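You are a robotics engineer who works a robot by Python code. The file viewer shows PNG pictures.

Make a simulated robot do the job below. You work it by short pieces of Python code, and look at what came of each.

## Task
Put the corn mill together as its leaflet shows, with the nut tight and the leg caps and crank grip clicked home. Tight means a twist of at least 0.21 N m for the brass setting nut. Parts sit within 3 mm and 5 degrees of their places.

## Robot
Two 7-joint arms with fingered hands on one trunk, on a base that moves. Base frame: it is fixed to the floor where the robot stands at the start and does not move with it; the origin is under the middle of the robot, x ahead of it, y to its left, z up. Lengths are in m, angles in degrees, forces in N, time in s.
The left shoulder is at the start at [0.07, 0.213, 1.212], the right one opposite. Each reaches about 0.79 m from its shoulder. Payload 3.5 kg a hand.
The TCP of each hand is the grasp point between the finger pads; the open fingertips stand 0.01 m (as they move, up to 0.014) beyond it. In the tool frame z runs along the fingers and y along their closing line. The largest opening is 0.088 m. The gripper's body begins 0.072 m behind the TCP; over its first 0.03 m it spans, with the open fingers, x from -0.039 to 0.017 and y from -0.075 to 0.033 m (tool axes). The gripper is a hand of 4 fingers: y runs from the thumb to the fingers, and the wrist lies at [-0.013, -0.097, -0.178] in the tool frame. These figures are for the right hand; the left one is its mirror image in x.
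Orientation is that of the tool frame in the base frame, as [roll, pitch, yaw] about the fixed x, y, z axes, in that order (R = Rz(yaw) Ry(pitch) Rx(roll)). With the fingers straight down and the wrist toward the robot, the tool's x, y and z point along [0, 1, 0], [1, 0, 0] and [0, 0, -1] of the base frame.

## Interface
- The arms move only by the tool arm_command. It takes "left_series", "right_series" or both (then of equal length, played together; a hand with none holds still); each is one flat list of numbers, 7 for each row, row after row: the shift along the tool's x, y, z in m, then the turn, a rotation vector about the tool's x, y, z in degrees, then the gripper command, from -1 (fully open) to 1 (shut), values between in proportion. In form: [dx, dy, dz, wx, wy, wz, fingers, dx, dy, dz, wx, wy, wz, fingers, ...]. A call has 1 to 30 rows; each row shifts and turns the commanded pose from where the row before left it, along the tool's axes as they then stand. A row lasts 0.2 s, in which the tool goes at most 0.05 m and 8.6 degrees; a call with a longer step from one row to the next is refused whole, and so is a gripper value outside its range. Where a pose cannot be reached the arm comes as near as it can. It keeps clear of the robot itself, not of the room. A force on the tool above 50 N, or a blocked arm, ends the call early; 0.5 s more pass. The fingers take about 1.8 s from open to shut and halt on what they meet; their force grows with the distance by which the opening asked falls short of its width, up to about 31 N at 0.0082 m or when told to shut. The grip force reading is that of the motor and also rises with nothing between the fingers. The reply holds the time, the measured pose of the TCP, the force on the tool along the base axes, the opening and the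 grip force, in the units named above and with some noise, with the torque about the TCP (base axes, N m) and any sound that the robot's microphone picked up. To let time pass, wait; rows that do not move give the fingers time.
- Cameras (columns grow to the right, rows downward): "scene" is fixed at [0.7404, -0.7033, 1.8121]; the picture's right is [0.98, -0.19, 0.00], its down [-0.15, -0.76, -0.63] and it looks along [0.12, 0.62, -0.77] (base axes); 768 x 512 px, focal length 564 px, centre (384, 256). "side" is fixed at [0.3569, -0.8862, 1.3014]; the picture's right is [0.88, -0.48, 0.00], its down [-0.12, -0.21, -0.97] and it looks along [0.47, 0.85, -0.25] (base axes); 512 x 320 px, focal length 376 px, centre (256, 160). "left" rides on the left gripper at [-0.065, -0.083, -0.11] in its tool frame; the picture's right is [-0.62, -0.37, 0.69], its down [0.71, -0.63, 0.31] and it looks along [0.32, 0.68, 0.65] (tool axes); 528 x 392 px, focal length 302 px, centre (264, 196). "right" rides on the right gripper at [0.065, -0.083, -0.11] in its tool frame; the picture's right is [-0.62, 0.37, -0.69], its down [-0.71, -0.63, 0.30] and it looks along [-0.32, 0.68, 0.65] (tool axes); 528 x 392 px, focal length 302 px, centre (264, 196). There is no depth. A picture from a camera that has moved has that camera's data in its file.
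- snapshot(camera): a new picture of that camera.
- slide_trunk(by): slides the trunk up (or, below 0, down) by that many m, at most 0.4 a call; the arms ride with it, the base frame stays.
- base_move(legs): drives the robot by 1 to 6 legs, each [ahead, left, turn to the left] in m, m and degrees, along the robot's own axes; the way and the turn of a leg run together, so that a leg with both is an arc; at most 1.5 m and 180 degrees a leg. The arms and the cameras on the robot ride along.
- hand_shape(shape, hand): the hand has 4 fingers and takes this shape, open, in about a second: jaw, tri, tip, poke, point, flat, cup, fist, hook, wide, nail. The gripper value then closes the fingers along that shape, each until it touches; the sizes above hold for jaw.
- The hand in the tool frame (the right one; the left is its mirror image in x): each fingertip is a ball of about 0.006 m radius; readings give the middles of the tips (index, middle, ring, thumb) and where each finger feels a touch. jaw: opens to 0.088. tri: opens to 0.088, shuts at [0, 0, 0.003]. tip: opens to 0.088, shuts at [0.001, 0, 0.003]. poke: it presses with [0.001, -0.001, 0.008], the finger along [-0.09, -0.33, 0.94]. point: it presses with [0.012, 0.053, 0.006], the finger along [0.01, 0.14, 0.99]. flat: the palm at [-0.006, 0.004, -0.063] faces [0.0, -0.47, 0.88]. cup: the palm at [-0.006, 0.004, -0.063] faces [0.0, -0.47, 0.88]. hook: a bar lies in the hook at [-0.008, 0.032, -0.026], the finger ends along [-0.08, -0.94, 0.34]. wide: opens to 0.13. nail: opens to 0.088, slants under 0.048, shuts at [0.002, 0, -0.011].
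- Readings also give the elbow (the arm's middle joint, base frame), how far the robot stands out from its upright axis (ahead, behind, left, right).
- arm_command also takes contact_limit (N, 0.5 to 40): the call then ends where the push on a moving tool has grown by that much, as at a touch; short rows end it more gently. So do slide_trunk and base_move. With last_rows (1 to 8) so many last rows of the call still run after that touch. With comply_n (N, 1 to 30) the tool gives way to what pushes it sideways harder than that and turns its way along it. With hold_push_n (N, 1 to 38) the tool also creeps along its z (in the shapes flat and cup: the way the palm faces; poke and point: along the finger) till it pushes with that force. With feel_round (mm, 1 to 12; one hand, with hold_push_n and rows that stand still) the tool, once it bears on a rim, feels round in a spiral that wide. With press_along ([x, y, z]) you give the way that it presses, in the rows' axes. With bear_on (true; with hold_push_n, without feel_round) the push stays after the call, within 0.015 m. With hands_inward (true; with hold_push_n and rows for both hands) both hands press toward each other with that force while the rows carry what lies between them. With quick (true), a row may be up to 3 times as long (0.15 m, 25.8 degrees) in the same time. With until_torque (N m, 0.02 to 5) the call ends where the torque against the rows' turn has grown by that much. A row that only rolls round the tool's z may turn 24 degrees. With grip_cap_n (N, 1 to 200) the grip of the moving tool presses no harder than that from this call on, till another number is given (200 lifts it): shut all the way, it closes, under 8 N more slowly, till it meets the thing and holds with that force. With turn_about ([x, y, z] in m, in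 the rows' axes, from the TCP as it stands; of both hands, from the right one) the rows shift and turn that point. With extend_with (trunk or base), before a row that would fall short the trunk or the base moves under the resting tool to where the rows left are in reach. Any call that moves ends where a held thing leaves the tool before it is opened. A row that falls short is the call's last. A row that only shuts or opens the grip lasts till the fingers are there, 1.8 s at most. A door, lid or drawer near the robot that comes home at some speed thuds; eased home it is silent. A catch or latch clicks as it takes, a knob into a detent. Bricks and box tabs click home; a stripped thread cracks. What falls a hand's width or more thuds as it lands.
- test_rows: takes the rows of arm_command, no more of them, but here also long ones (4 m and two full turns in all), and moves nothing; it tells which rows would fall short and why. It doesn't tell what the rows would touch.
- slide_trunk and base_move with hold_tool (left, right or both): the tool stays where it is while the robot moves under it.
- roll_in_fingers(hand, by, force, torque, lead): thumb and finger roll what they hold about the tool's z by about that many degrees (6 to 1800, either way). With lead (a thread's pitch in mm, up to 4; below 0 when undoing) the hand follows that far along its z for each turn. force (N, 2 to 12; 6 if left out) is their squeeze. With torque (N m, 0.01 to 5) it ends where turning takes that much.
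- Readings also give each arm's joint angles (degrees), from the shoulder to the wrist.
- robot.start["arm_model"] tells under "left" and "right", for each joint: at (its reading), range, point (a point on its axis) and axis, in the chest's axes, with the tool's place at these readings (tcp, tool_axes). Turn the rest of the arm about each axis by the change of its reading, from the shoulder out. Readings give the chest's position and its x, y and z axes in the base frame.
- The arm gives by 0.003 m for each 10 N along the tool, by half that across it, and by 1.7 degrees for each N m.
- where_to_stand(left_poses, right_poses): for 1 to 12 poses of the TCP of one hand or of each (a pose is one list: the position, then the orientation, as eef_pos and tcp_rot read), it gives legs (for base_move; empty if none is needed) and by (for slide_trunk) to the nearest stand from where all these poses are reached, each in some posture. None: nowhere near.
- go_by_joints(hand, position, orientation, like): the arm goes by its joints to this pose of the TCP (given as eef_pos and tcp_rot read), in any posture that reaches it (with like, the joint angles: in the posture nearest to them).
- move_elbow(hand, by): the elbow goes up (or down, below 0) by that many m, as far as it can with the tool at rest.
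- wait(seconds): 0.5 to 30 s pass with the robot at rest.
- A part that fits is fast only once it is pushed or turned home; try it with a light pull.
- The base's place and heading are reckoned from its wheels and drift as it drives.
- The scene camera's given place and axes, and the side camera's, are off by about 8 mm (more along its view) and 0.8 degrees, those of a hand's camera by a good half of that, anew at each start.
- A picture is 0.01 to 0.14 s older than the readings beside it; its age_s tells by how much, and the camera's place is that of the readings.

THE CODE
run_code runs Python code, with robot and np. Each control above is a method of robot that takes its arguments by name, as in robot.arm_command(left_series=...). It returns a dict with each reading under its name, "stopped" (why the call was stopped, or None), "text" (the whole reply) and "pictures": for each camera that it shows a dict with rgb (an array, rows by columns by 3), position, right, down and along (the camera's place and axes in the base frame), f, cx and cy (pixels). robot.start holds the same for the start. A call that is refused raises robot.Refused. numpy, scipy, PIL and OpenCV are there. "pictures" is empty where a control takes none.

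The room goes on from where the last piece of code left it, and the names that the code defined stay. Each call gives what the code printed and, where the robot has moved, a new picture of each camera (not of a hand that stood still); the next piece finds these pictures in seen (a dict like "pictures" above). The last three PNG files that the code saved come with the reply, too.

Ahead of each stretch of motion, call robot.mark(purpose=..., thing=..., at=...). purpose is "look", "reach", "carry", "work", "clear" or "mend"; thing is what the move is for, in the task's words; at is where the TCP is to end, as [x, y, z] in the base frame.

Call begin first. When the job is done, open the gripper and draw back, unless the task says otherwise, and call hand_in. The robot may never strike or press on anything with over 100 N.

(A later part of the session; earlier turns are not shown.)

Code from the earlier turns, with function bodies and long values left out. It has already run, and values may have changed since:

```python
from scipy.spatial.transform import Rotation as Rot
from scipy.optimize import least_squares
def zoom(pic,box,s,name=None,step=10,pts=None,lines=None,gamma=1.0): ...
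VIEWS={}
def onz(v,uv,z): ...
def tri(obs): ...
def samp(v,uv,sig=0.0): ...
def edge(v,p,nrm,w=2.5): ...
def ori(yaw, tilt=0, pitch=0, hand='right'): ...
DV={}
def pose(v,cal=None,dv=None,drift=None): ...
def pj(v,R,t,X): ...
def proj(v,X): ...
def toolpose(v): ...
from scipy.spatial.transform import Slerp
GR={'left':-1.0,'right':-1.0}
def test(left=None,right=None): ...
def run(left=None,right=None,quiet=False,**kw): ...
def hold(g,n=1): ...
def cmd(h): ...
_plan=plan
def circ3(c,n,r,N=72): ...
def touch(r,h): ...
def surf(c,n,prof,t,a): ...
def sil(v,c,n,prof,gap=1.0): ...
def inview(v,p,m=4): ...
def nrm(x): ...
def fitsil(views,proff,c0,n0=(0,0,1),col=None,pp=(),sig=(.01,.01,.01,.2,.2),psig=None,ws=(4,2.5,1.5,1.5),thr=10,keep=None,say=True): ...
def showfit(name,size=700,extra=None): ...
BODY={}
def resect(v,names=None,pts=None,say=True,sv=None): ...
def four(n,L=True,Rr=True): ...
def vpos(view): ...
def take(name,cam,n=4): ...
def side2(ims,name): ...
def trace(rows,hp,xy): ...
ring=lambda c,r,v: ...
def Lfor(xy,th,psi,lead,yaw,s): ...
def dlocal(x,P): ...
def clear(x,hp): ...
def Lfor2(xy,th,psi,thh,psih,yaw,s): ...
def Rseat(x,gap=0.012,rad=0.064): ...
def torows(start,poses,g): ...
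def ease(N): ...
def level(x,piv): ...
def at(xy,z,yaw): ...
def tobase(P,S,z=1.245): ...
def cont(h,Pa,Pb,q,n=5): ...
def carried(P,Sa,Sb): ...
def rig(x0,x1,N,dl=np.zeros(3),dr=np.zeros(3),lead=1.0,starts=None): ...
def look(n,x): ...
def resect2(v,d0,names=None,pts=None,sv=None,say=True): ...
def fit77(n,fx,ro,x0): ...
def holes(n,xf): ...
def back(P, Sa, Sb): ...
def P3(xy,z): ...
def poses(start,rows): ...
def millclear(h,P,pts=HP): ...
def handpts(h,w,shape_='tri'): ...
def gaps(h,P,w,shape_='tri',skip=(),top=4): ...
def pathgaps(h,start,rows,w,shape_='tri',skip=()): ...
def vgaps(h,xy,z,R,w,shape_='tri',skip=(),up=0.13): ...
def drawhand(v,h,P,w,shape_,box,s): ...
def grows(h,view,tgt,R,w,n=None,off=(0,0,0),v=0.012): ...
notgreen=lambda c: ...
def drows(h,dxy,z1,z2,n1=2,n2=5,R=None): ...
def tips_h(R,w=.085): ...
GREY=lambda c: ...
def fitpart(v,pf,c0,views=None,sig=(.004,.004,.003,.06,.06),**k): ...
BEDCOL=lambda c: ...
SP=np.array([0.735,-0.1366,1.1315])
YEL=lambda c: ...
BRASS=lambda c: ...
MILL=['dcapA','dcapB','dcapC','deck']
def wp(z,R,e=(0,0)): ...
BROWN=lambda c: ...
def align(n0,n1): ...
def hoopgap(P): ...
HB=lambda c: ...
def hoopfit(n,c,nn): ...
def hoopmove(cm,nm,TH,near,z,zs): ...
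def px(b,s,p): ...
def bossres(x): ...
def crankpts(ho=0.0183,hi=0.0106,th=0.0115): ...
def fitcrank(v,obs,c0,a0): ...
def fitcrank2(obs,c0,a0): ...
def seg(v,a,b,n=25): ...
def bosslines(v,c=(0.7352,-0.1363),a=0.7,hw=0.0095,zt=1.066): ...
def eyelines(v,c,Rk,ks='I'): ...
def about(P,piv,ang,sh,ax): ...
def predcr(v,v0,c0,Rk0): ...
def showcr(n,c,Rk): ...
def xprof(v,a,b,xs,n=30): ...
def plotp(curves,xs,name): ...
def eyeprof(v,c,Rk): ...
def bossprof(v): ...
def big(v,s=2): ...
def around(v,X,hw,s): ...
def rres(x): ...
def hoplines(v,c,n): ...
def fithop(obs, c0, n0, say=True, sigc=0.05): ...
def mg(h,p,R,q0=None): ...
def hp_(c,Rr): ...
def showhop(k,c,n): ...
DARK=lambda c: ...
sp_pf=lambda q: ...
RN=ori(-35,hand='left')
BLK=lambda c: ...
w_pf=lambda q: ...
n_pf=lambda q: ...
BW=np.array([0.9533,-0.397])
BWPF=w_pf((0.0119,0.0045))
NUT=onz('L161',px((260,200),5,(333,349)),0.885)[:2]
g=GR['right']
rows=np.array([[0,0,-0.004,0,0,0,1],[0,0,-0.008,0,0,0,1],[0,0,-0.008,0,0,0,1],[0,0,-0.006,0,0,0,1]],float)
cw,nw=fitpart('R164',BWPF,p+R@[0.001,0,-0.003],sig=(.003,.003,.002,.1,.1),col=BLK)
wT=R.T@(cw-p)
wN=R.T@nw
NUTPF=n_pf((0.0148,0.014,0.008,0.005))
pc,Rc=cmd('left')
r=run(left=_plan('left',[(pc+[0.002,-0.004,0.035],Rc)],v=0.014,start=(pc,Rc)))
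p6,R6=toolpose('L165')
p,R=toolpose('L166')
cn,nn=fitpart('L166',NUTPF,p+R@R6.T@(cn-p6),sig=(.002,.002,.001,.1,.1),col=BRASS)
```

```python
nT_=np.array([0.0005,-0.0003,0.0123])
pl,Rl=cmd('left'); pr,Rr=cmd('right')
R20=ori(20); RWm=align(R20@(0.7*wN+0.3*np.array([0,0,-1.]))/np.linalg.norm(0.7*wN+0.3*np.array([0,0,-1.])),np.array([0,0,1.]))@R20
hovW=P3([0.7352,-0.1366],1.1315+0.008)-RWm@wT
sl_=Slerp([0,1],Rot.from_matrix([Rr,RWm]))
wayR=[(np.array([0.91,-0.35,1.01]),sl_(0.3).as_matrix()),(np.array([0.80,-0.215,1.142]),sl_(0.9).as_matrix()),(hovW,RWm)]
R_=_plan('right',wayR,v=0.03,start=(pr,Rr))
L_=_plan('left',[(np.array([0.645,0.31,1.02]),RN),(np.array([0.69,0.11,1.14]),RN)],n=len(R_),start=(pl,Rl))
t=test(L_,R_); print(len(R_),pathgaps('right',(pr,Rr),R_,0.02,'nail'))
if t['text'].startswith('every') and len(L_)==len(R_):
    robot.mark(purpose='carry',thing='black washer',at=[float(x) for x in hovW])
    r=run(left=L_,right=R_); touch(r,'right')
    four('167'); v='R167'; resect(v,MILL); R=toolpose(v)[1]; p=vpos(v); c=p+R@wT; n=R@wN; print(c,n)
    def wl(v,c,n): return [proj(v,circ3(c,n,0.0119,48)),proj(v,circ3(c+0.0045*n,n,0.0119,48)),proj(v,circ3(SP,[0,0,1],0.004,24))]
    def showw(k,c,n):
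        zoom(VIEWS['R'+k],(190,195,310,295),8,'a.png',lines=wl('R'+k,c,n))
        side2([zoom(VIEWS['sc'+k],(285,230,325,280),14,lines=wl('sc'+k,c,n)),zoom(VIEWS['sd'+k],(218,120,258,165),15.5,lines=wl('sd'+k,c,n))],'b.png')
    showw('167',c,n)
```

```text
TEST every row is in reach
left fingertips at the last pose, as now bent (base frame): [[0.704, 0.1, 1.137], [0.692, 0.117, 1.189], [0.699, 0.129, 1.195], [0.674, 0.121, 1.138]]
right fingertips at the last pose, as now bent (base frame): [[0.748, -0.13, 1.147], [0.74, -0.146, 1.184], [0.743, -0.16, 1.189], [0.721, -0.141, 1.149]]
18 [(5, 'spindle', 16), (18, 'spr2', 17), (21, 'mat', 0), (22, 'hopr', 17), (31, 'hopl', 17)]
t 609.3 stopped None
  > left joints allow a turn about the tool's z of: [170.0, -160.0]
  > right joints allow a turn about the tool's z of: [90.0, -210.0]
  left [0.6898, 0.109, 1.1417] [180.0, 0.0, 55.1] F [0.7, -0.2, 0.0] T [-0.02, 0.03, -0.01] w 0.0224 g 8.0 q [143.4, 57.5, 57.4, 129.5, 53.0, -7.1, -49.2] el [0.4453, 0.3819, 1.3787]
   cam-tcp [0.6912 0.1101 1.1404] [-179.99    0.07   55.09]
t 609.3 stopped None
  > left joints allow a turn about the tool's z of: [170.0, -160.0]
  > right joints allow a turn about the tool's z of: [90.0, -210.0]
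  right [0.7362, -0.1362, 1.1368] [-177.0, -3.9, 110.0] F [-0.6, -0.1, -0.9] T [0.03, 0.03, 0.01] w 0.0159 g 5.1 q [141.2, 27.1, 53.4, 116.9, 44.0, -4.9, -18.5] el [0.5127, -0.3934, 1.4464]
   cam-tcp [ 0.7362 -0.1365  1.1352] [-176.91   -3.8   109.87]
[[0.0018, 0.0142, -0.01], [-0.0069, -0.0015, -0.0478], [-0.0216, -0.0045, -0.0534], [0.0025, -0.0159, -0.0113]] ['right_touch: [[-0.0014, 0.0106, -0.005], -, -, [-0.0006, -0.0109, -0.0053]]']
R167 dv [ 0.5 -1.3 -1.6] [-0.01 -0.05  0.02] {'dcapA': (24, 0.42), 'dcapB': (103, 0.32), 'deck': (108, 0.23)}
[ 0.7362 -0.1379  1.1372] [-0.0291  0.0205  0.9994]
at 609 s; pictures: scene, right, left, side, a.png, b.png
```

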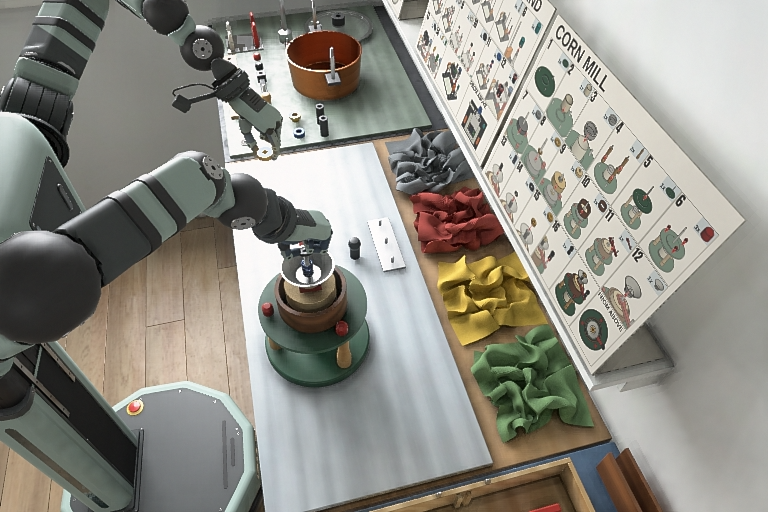

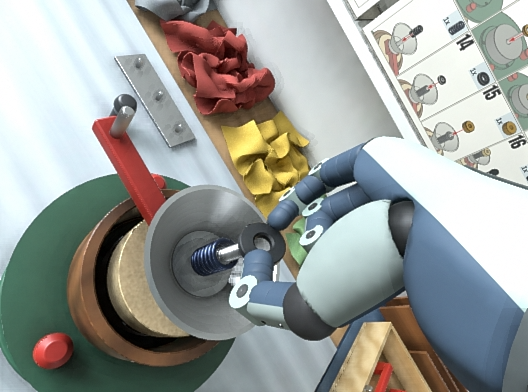

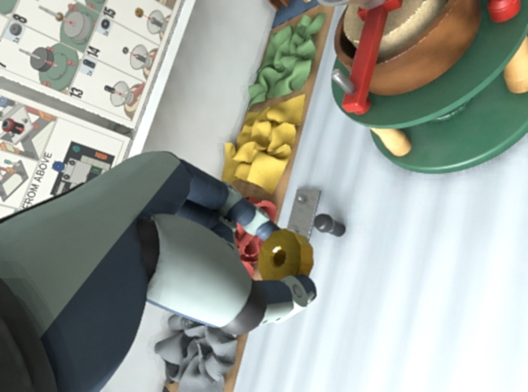

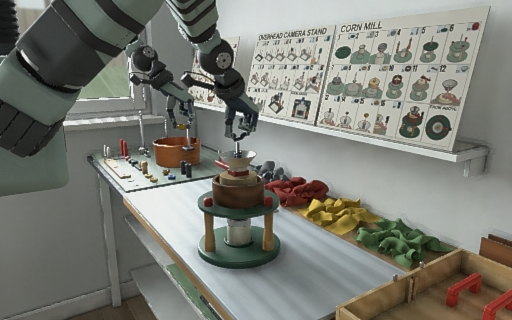

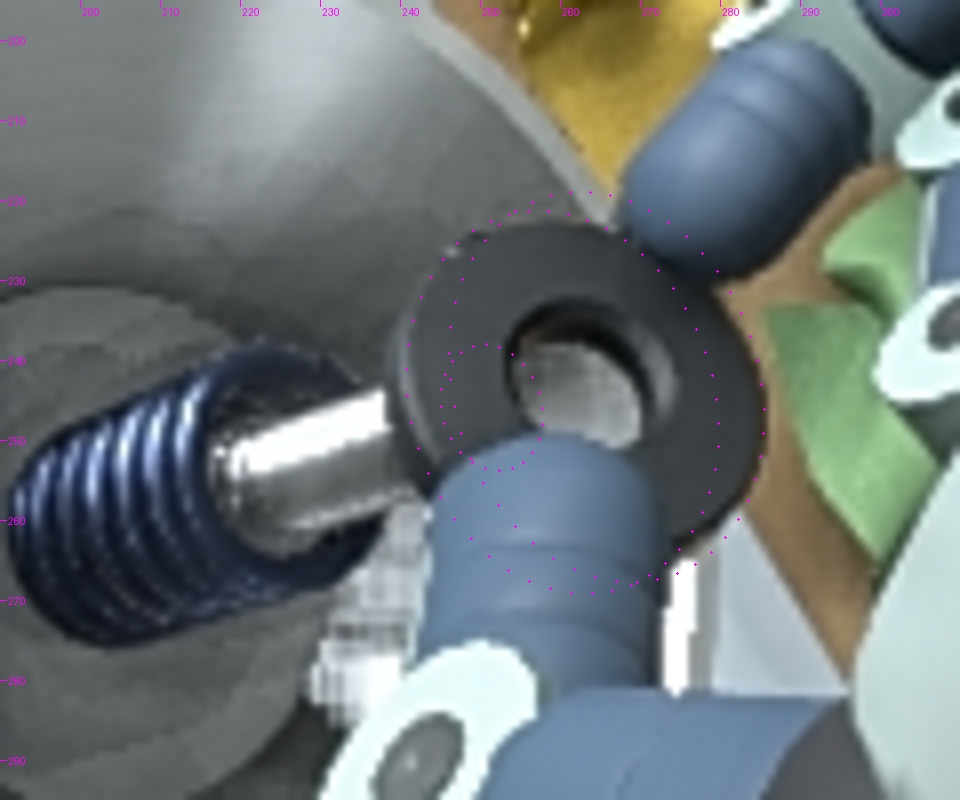

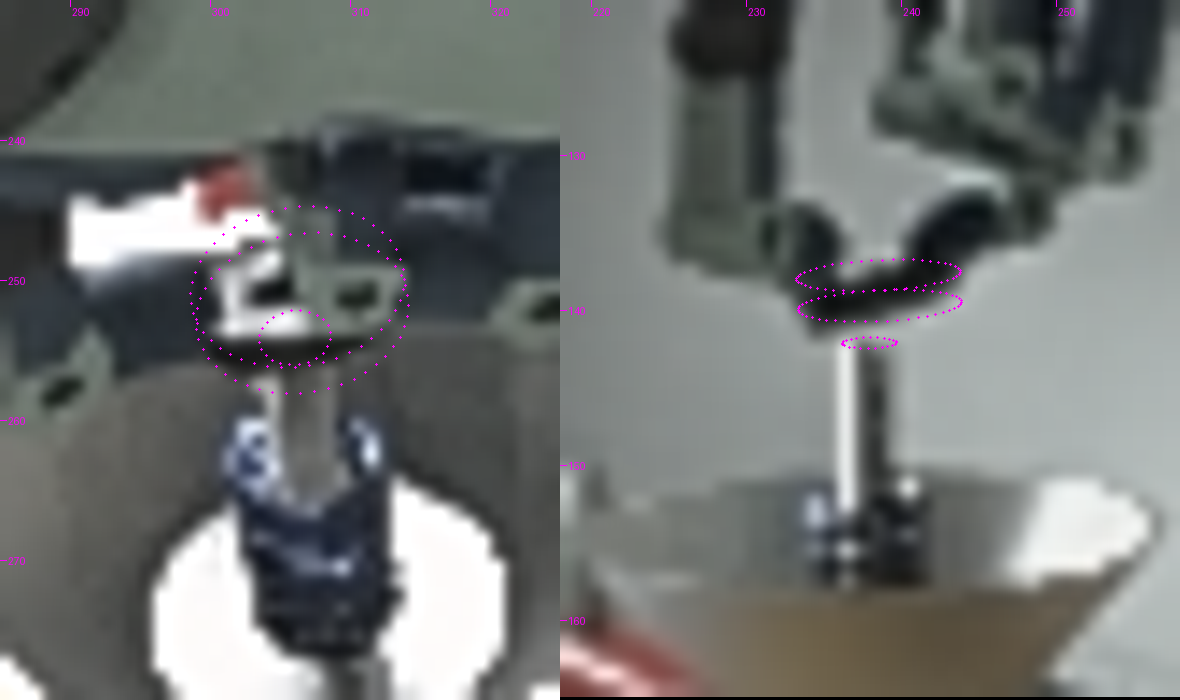

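```python
take('R168','right',8); DV['R168']=DV['R167'].copy(); resect('R168',MILL); take('sd168','side',10); take('sc168','scene',10)
def fitring(obs,c0,n0,sig=(.003,.003,.0015,.5,.5)):
    def res(x):
        n=nrm(x[3:5]); o=[]
        for v,(h_,r_),P_,w_ in obs:
            Q=proj(v,circ3(x[:3]+h_*n,n,r_,720)); T=np.roll(Q,-1,0)-np.roll(Q,1,0); T/=np.linalg.norm(T,axis=1)[:,None]+1e-9
            for p in P_:
                j=np.linalg.norm(Q-p,axis=1).argmin(); o.append(((p-Q[j])[0]*T[j,1]-(p-Q[j])[1]*T[j,0])/w_)
        return np.r_[o,(x-x0)/np.array(sig)]
    x0=np.r_[c0,n0[0]/n0[2],n0[1]/n0[2]]
    s=least_squares(res,x0,x_scale=[.001]*3+[.01]*2,diff_step=1e-4); x=s.x; n=nrm(x[3:5]); print(x[:3],n,np.degrees(np.arccos(n[2])),np.round(s.fun,1)); return x[:3],n
Z8=lambda L:[px((190,195),8,p) for p in L]
o=[('R168',(0.0042,0.0118),Z8([(550,221),(480,232),(700,275),(745,335),(766,410),(755,480),(715,532),(402,350),(412,420),(420,290)]),0.4),
   ('R168',(0.0045,0.0054),Z8([(570,298),(503,360),(682,385),(650,325),(525,312),(672,430)]),0.5),
   ('R168',(0.0003,0.0118),Z8([(388,360),(395,420),(420,472)]),0.6)]
cw,nw=fitring(o,c,(R@np.array([0.35,0,-0.93])))
print('in tool',R.T@(cw-p),R.T@nw)
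c2,n2,_=fitsil(['R168','sd168'],BWPF,cw,n0=nw,sig=(.0015,.0015,.001,.15,.15),col=BLK,ws=(2,1.5,1.5)); print('in tool',R.T@(c2-p),R.T@n2)
showw('168',cw,nw)
```

```text
R168 dv [ 0.5 -1.3 -1.6] [-0.01 -0.05  0.02] {'dcapA': (24, 0.4), 'dcapB': (103, 0.31), 'deck': (107, 0.23)}
[ 0.7363 -0.1389  1.1361] [-0.0738  0.4154  0.9067] 24.95216478599692 [ 1.2 -0.  -0.2  0.8  1.5  0.7 -0.7 -0.3 -1.5  0.5 -0.6 -1.1 -1.7 -1.6 -1.3 -1.7 -0.1  1.1  2.   0.  -0.3 -0.7 -0.1  0.3]
in tool [-0.0007 -0.0009 -0.0025] [ 0.4749  0.0245 -0.8797]
c [ 0.736  -0.1385  1.1363] lean [-3.71 23.23] pp [] +- [0.43 0.22 0.48 1.78 2.87]
    {'R168': (35, 0.14), 'sd168': (16, 0.28)}
in tool [-0.0002 -0.0011 -0.0026] [ 0.4504  0.0299 -0.8923]
at 609 s; pictures: a.png, b.png
```

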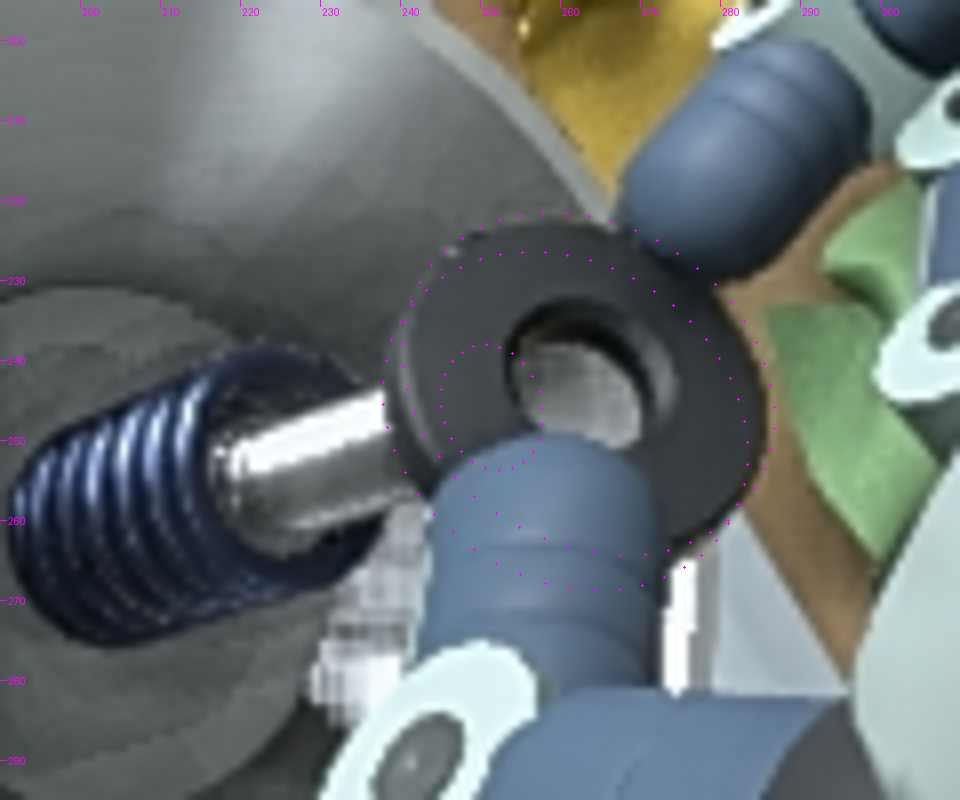

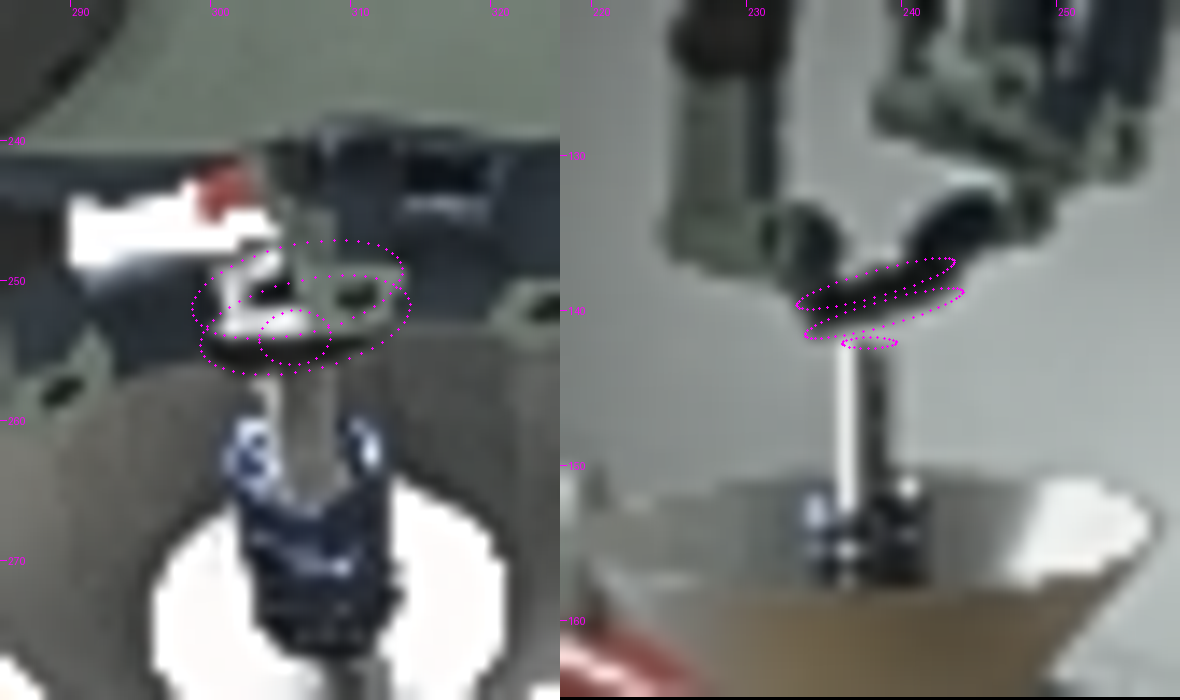

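```python
cw=(cw+c2)/2; nw=(nw+n2)/np.linalg.norm(nw+n2)
pc,Rc=cmd('right'); off=p-pc; wT=R.T@(cw-p); wN=R.T@nw
dR=align(nw,np.array([0,0,1.])); tgt=P3([0.7352,-0.1366],1.1350)
p2=tgt-dR@R@wT-off; R2=dR@Rc
rows=_plan('right',[(p2,R2)],wv=4,start=(pc,Rc)); t=test(None,rows); print(len(rows),off,p2)
robot.mark(purpose='carry',thing='black washer',at=[float(x) for x in p2])
r=run(right=rows,contact_limit=3); touch(r,'right')
take('R169','right',8); resect('R169',MILL); take('sd169','side',10); take('sc169','scene',10)
v='R169'; R=toolpose(v)[1]; p=vpos(v); c=p+R@wT; n=R@wN; print(c,n); showw('169',c,n)
```

```text
TEST every row is in reach
right fingertips at the last pose, as now bent (base frame): [[0.749, -0.132, 1.146], [0.742, -0.162, 1.175], [0.745, -0.177, 1.174], [0.721, -0.143, 1.146]]
9 [ 0.001  -0.001  -0.0031] [ 0.7347 -0.1337  1.1361]
t 611.6 stopped None
  > right joints allow a turn about the tool's z of: [130.0, -220.0]
  right [0.7343, -0.1348, 1.1363] [178.1, -27.8, 111.3] F [0.3, 0.2, 0.6] T [0.0, -0.01, -0.03] w 0.0159 g 5.0 q [132.5, 45.7, 53.8, 119.3, 28.6, -4.5, -22.6] el [0.5016, -0.4703, 1.3829]
   cam-tcp [ 0.735  -0.1325  1.1357] [178.26 -27.84 111.3 ]
[[0.0018, 0.0142, -0.01], [-0.0069, -0.0015, -0.0478], [-0.0216, -0.0045, -0.0534], [0.0025, -0.0159, -0.0113]] ['right_touch: [[-0.0024, 0.0107, -0.0043], -, -, [-0.0021, -0.0108, -0.0049]]']
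R169 dv [-0.2 -1.7  0.2] [-0.13  0.   -0.06] {'dcapC': (25, 0.1), 'deck': (17, 0.15)}
[ 0.7344 -0.136   1.1378] [ 0.002  -0.0044  1.    ]
at 612 s; pictures: scene, right, side, a.png, b.png
```

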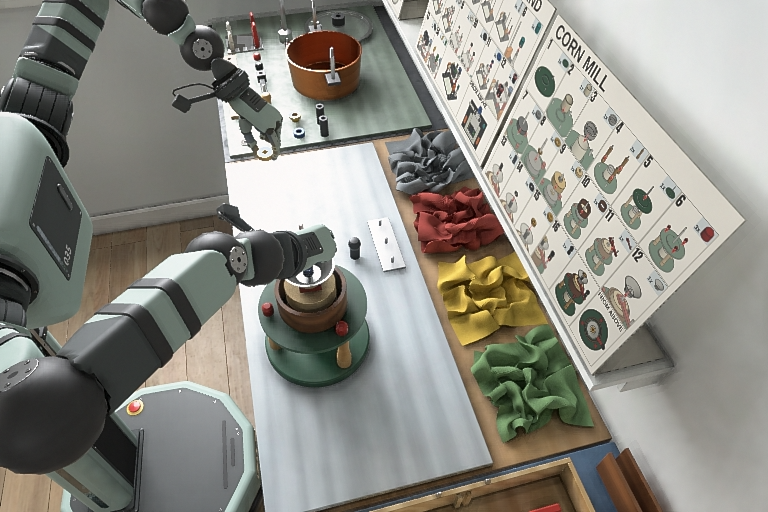

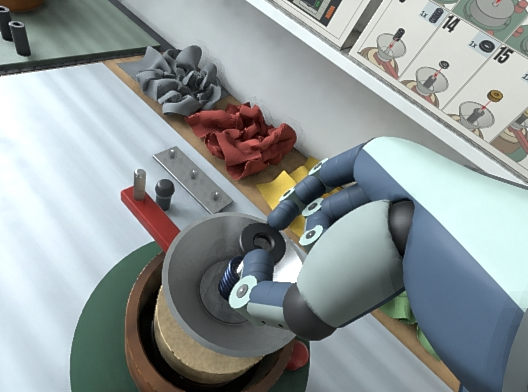

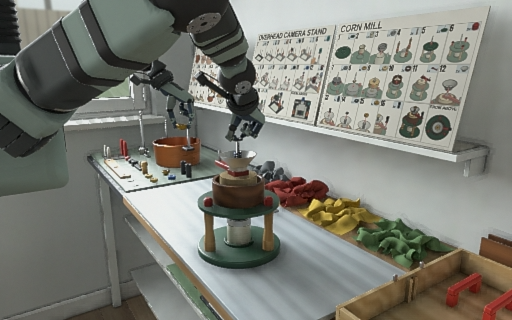

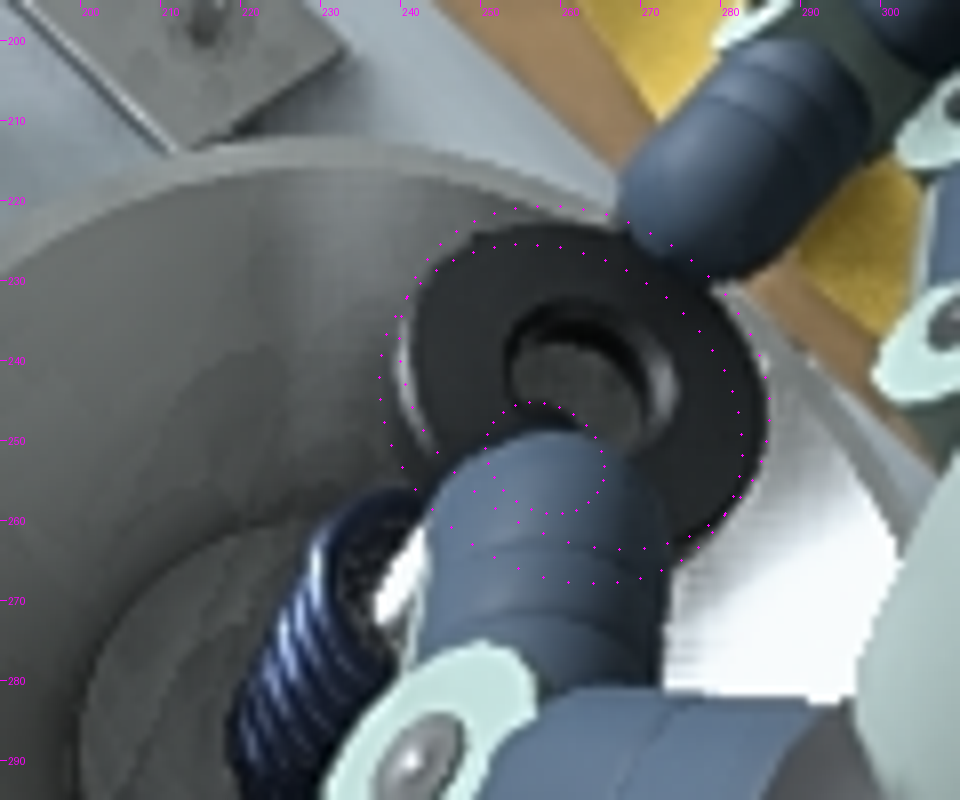

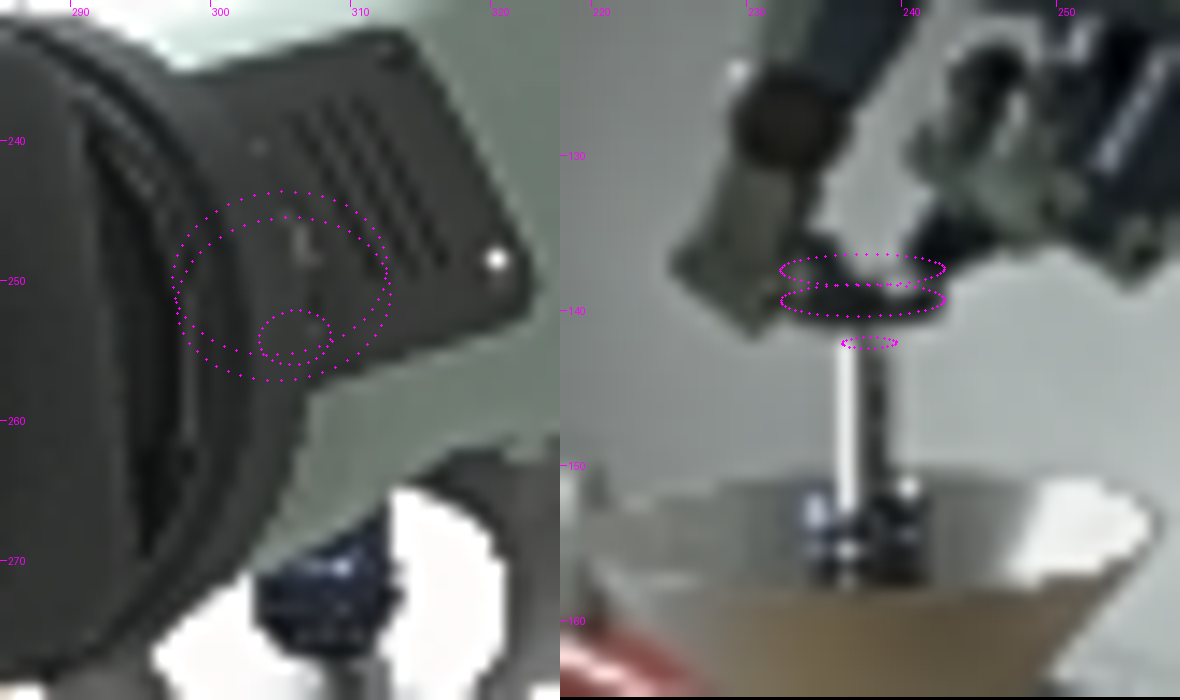

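```python
GREYH=lambda c:np.ones(len(c),bool)
# hopper pose from well registered earlier views
def edgering(v,c,n,r_,w=3,N=120,thr=8):
    X=circ3(c,n,r_,N); P=proj(v,X); T=np.roll(P,-1,0)-np.roll(P,1,0); T/=np.linalg.norm(T,axis=1)[:,None]; nr=np.stack([T[:,1],-T[:,0]],1)
    if ((P-P.mean(0))*nr).sum()<0: nr=-nr
    s,g=edge(v,P,nr,w); e=P+s[:,None]*nr; m=(g>thr)&inview(v,e); return X[m],e[m],nr[m]
def fitrim(views,c0,r0=0.0436):
    x=np.r_[c0,0,0,r0]
    for w in (2.5,1.5,1.5):
        D=[(v,)+edgering(v,x[:3],nrm(x[3:5]),x[5],w) for v in views]; xb=x.copy()
        def res(y):
            o=[]
            for v,X,e,nr in D:
                U=(X-xb[:3])/xb[5]; dn=nrm(y[3:5])-nrm(xb[3:5]); Y=y[:3]+y[5]*(U-np.outer(U@dn,[0,0,1])); o.append(((proj(v,Y)-e)*nr).sum(1)/.35)
            r=np.concatenate(o); return np.r_[0.4*r/(1+(r/1.5)**2)**.4,y[3:5]/0.02,(y[5]-r0)/0.0004]
        x=least_squares(res,x,x_scale=[.001]*3+[.01]*2+[.001]).x
    print('rim',x); return x
xr=fitrim(['R168','L158','L159','L160','R160'],np.array([0.735,-0.1364,1.1025]))
def resect2(v,xr):
    sv=np.r_[[.001]*3,[np.radians(.1)]*3]
    for w in (3,1.5,1.5):
        D=[edgering(v,xr[:3],nrm(xr[3:5]),xr[5],w)]
        for k in MILL:
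            c,n,pf,col=BODY[k]
            if not inview(v,proj(v,surf(c,n,pf,np.zeros(24),np.arange(24)*.26))).any(): continue
            t,a,p_,nr=sil(v,c,n,pf,gap=2.0 if k in('base','deck') else 1.0); s,g=edge(v,p_,nr,w); e=p_+s[:,None]*nr
            m=(g>10)&inview(v,e)&col(samp(v,e-1.6*nr))&~col(samp(v,e+2.2*nr))
            if m.sum()>8: D.append((surf(c,n,pf,t[m],a[m]),e[m],nr[m]))
        def res(d):
            R,t=pose(v,dv={v:d}); r=np.concatenate([((pj(VIEWS[v],R,t,X)-e)*nr).sum(1)/.35 for X,e,nr in D])
            return np.r_[0.4*r/(1+(r/1.5)**2)**.4,d/sv]
        DV[v]=least_squares(res,DV[v],x_scale=.001).x
    print(v,np.round(DV[v][:3]*1e3,1),np.round(np.degrees(DV[v][3:]),2),[(len(X),round(float(np.median(abs(((proj(v,X)-e)*nr).sum(1)))),2)) for X,e,nr in D])
resect2('R169',xr); v='R169'; R=toolpose(v)[1]; p=vpos(v); c=p+R@wT; n=R@wN; print(c)
o=[('R169',(0.0042,0.0118),Z8([(550,222),(478,233),(700,278),(745,335),(767,410),(757,480),(715,534),(404,350),(413,420),(420,290)]),0.4),
   ('R169',(0.0045,0.0054),Z8([(570,298),(503,360),(683,385),(650,325),(525,312),(673,430)]),0.5),
   ('R169',(0.0003,0.0118),Z8([(389,360),(396,420),(420,472)]),0.6)]
cw,nw=fitring(o,c,n,sig=(.002,.002,.001,.1,.1))
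c2,n2,_=fitsil(['R169','sd169'],BWPF,cw,n0=nw,sig=(.001,.001,.001,.05,.05),col=BLK,ws=(2,1.5,1.5))
zoom(VIEWS['R169'],(230,210,300,280),13,'a.png',lines=wl('R169',c2,n2),gamma=0.5)
side2([zoom(VIEWS['sd169'],(226,130,250,154),25),zoom(VIEWS['sd169'],(226,130,250,154),25,lines=wl('sd169',c2,n2))],'b.png')
```

```text
rim [ 0.7346 -0.1362  1.104   0.0091  0.0213  0.0434]
R169 [ 0.3 -1.7 -3.1] [-0.28 -0.19 -0.01] [(84, 0.22), (26, 0.23), (77, 0.23)]
[ 0.7348 -0.1361  1.1345]
[ 0.7352 -0.1369  1.1346] [0.0028 0.0108 0.9999] 0.6398343036304955 [ 1.2 -0.2  0.2  0.6  1.2  0.5 -0.9 -0.1 -1.7  0.2 -0.8 -1.3 -1.8 -1.6 -1.5 -1.7 -0.   1.2  1.8  0.2 -0.4  0.1  0.   0.2]
c [ 0.7348 -0.1366  1.1348] lean [0.79 2.22] pp [] +- [0.51 0.14 0.59 2.19 1.63]
    {'R169': (44, 0.09), 'sd169': (14, 0.36)}
at 612 s; pictures: a.png, b.png
```

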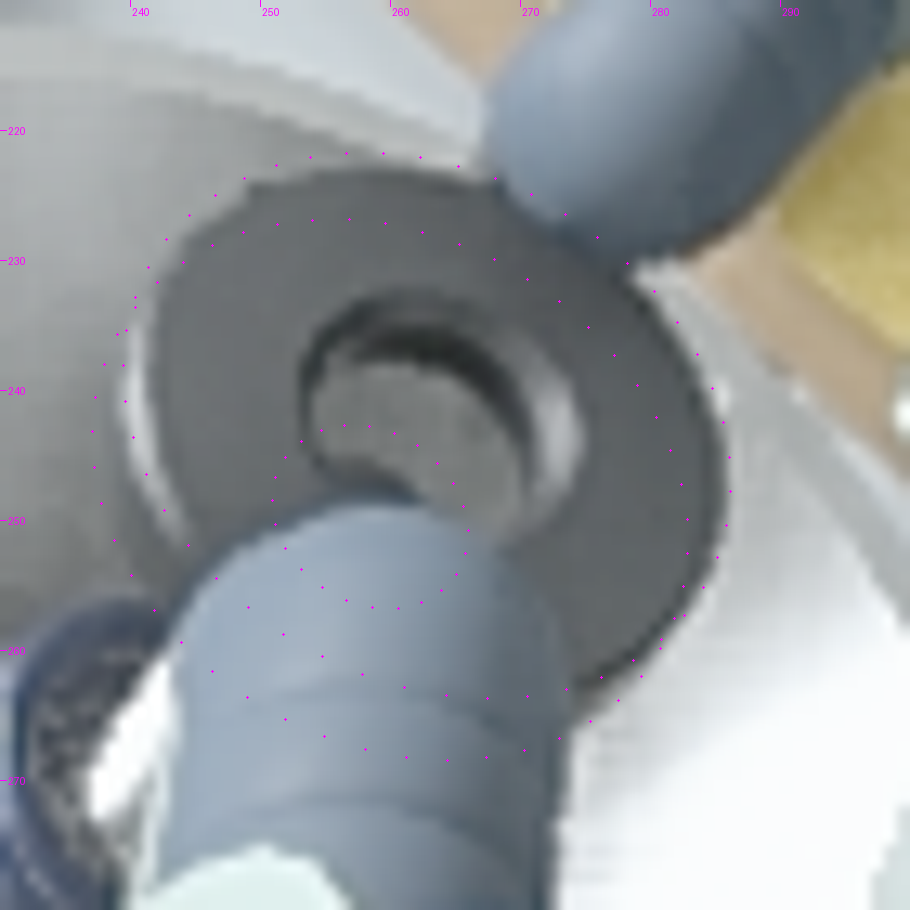

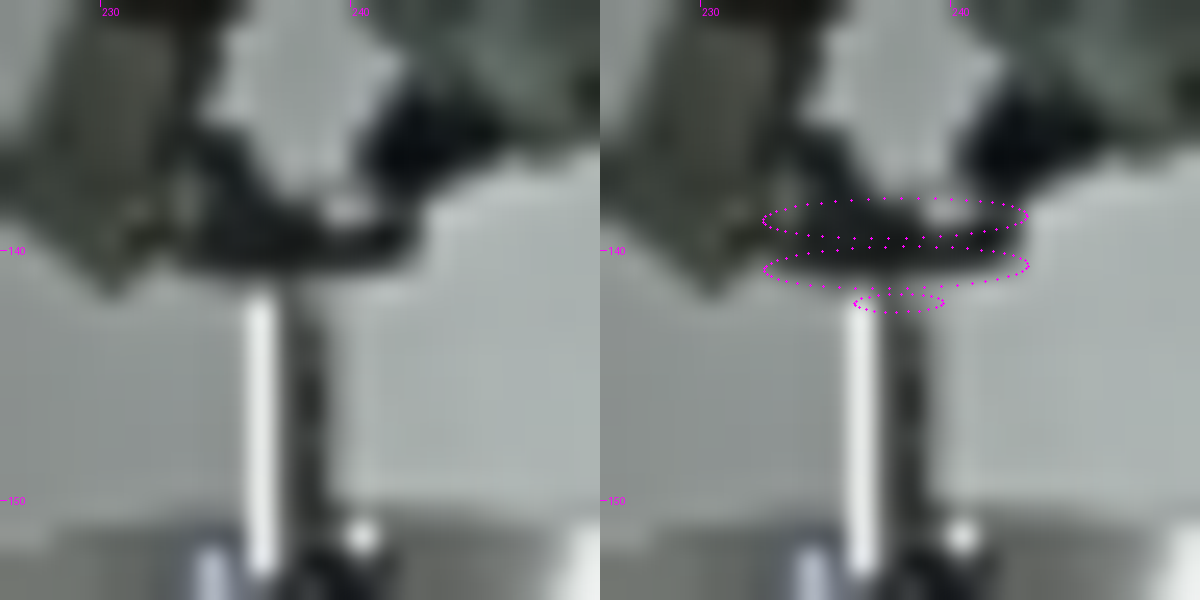

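```python
wT=R.T@((cw+c2)/2-p); wN=R.T@nrm((nw[:2]+n2[:2])/2)
rows=drows('right',(0.0001,0.0),0.002,0.0045,n1=1,n2=2)
r=run(right=rows,contact_limit=2)
take('R170','right',8); resect2('R170',xr); take('sd170','side',10)
v='R170'; R=toolpose(v)[1]; p=vpos(v); c=p+R@wT; n=R@wN; print(c,n)
side2([zoom(VIEWS[v],(230,210,300,280),10,gamma=0.5),zoom(VIEWS[v],(230,210,300,280),10,lines=wl(v,c,n),gamma=0.5)],'a.png')
side2([zoom(VIEWS['sd170'],(226,130,250,154),25),zoom(VIEWS['sd170'],(226,130,250,154),25,lines=wl('sd170',c,n))],'b.png')
```

```text
t 612.7 stopped None
  > right joints allow a turn about the tool's z of: [130.0, -220.0]
  right [0.7368, -0.1344, 1.132] [178.1, -27.7, 111.3] F [-0.3, -0.2, 0.5] T [0.01, 0.02, -0.03] w 0.0159 g 4.5 q [132.0, 45.6, 53.6, 119.3, 28.3, -4.0, -22.8] el [0.506, -0.4748, 1.3794]
   cam-tcp [ 0.7356 -0.1331  1.1307] [178.14 -27.68 111.24]
Traceback (most recent call last):
  File "code296", line 4, in <module>
    take('R170','right',8); resect2('R170',xr); take('sd170','side',10)
                            ~~~~~~~^^^^^^^^^^^
  File "code295", line 32, in resect2
    DV[v]=least_squares(res,DV[v],x_scale=.001).x
                            ~~^^^
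KeyError: 'R170'
at 613 s; pictures: scene, right, side
```

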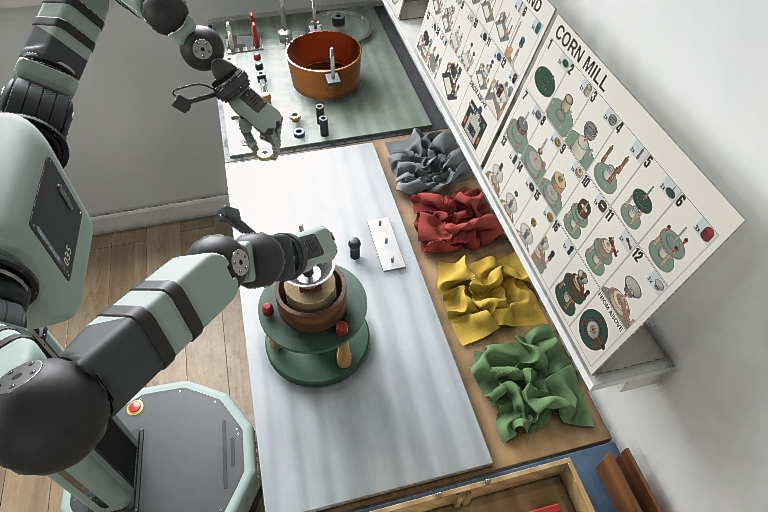

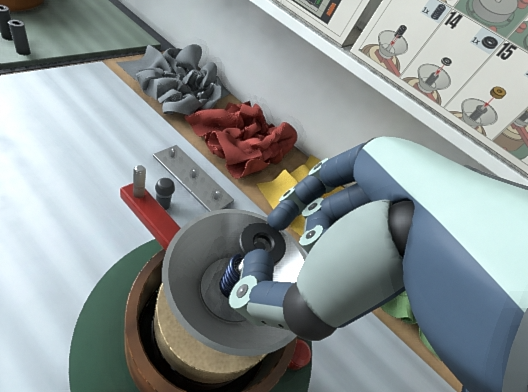

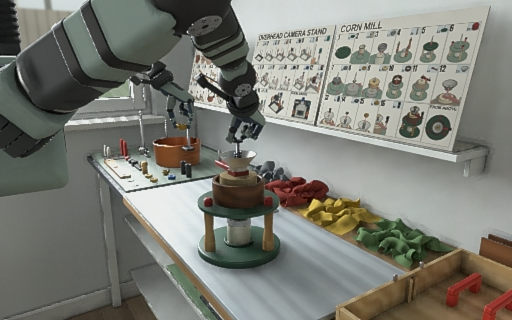

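```python
DV['R170']=DV['R169'].copy(); resect2('R170',xr); take('sd170','side',10)
v='R170'; R=toolpose(v)[1]; p=vpos(v); c=p+R@wT; n=R@wN; print(c,n)
side2([zoom(VIEWS[v],(230,210,300,280),10,gamma=0.5),zoom(VIEWS[v],(230,210,300,280),10,lines=wl(v,c,n),gamma=0.5)],'a.png')
side2([zoom(VIEWS['sd170'],(226,130,250,154),25),zoom(VIEWS['sd170'],(226,130,250,154),25,lines=wl('sd170',c,n))],'b.png')
```

```text
R170 [ 0.2 -1.4 -2.3] [-0.08 -0.11 -0.02] [(84, 0.21), (34, 0.51), (98, 0.09)]
[ 0.7355 -0.137   1.1306] [0.0056 0.0267 0.9996]
at 613 s; pictures: a.png, b.png
```

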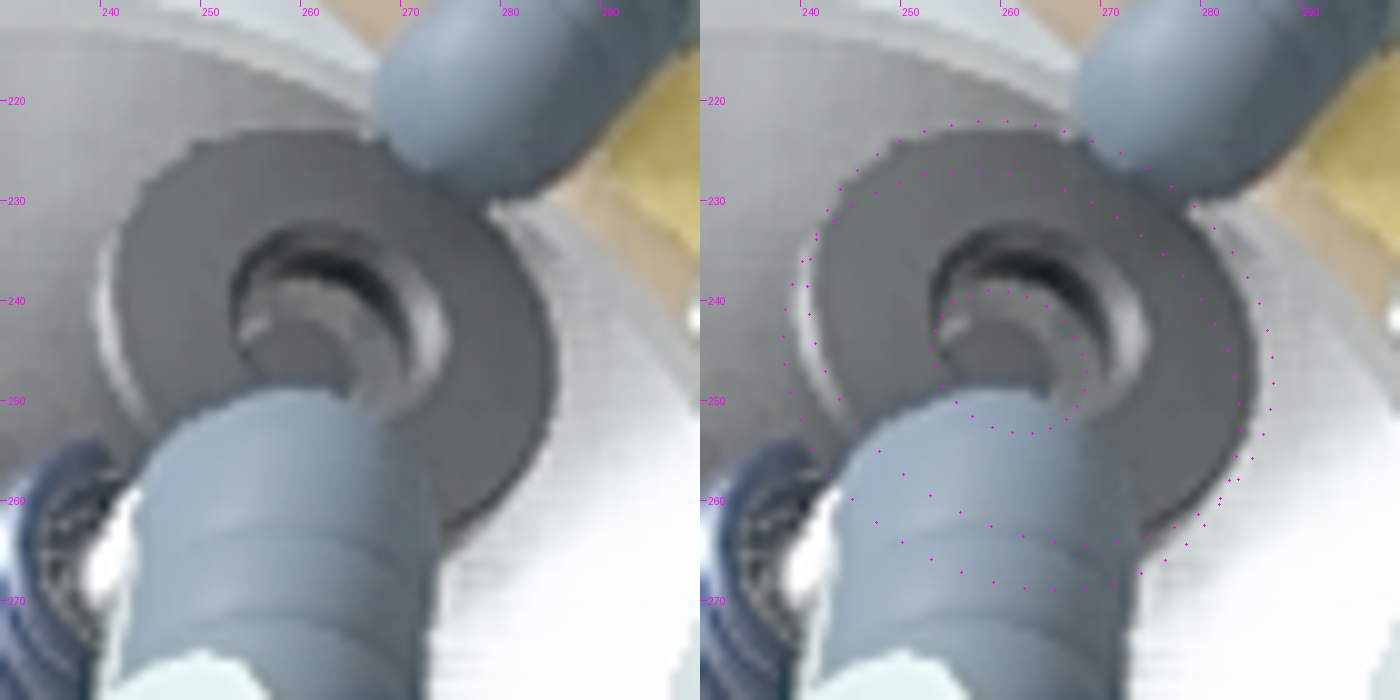

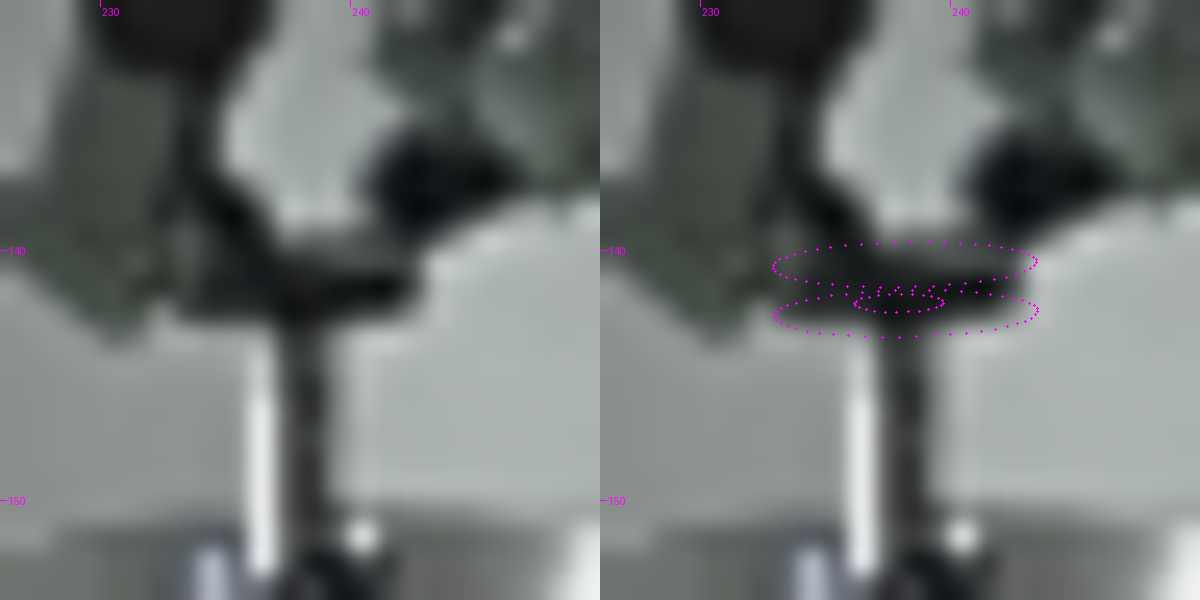

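```python
uvS=np.array([259.3,247.7]); uvH=np.array([262.0,245.2])
print(proj(v,c),proj(v,c+0.0045*n))
for gap in (0,0.001,0.002,0.003):
    print(gap,(onz(v,uvS,c[2]-gap)-c)*1e3)
print(pose(v)[1])
# spindle top height from earlier views
print(tri([('L153',px((180,160),3.5,(658,619))),('L133',px((270,120),5.5,(57,57))),('L141',np.array([246.5,178.])),('R151',px((295,55),10,(192,478))),('sc154',px((272,215),7.7,(261,303)))]))
```

```text
[261.6125 247.0919] [264.5112 242.2627]
0 [-1.2549  0.475   0.    ]
0.001 [-0.559  0.67  -1.   ]
0.002 [ 0.1369  0.865  -2.    ]
0.003 [ 0.8328  1.0601 -3.    ]
[ 0.6491 -0.1604  1.253 ]
[ 0.735  -0.1361  1.13  ]
at 613 s; pictures: none, as the robot has not moved
```

```python
rows=drows('right',(-0.0002,0.0007),0.0005,0.008,n1=1,n2=4)
r=run(right=rows,contact_limit=2); touch(r,'right')
take('R171','right',8); DV['R171']=DV['R170'].copy(); resect2('R171',xr); take('sd171','side',10)
v='R171'; R=toolpose(v)[1]; p=vpos(v); c=p+R@wT; n=R@wN; print(c,n)
side2([zoom(VIEWS[v],(230,210,300,280),10,gamma=0.5),zoom(VIEWS['sd171'],(222,126,254,158),22,lines=wl('sd171',c,n))],'a.png')
```

```text
t 614.0 stopped None
  > right joints allow a turn about the tool's z of: [130.0, -220.0]
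  right [0.7349, -0.1339, 1.1226] [178.1, -27.7, 111.3] F [0.6, -0.3, -0.1] T [-0.04, -0.02, -0.01] w 0.0149 g 5.0 q [131.0, 45.6, 53.0, 119.7, 27.5, -2.7, -23.5] el [0.5078, -0.4751, 1.3771]
   cam-tcp [ 0.7351 -0.1328  1.1221] [178.23 -27.66 111.22]
[[0.0024, 0.0127, -0.0098], [-0.0069, -0.0015, -0.0478], [-0.0216, -0.0045, -0.0534], [0.0025, -0.0171, -0.0105]] ['right_touch: [[-0.0018, 0.0104, -0.0052], -, -, [-0.002, -0.0121, -0.0038]]']
R171 [ 0.6 -1.4 -2.4] [-0.08 -0.14 -0.02] [(83, 0.2), (33, 0.46), (98, 0.11)]
[ 0.7354 -0.1368  1.122 ] [0.0068 0.0274 0.9996]
at 614 s; pictures: scene, right, side, a.png
```

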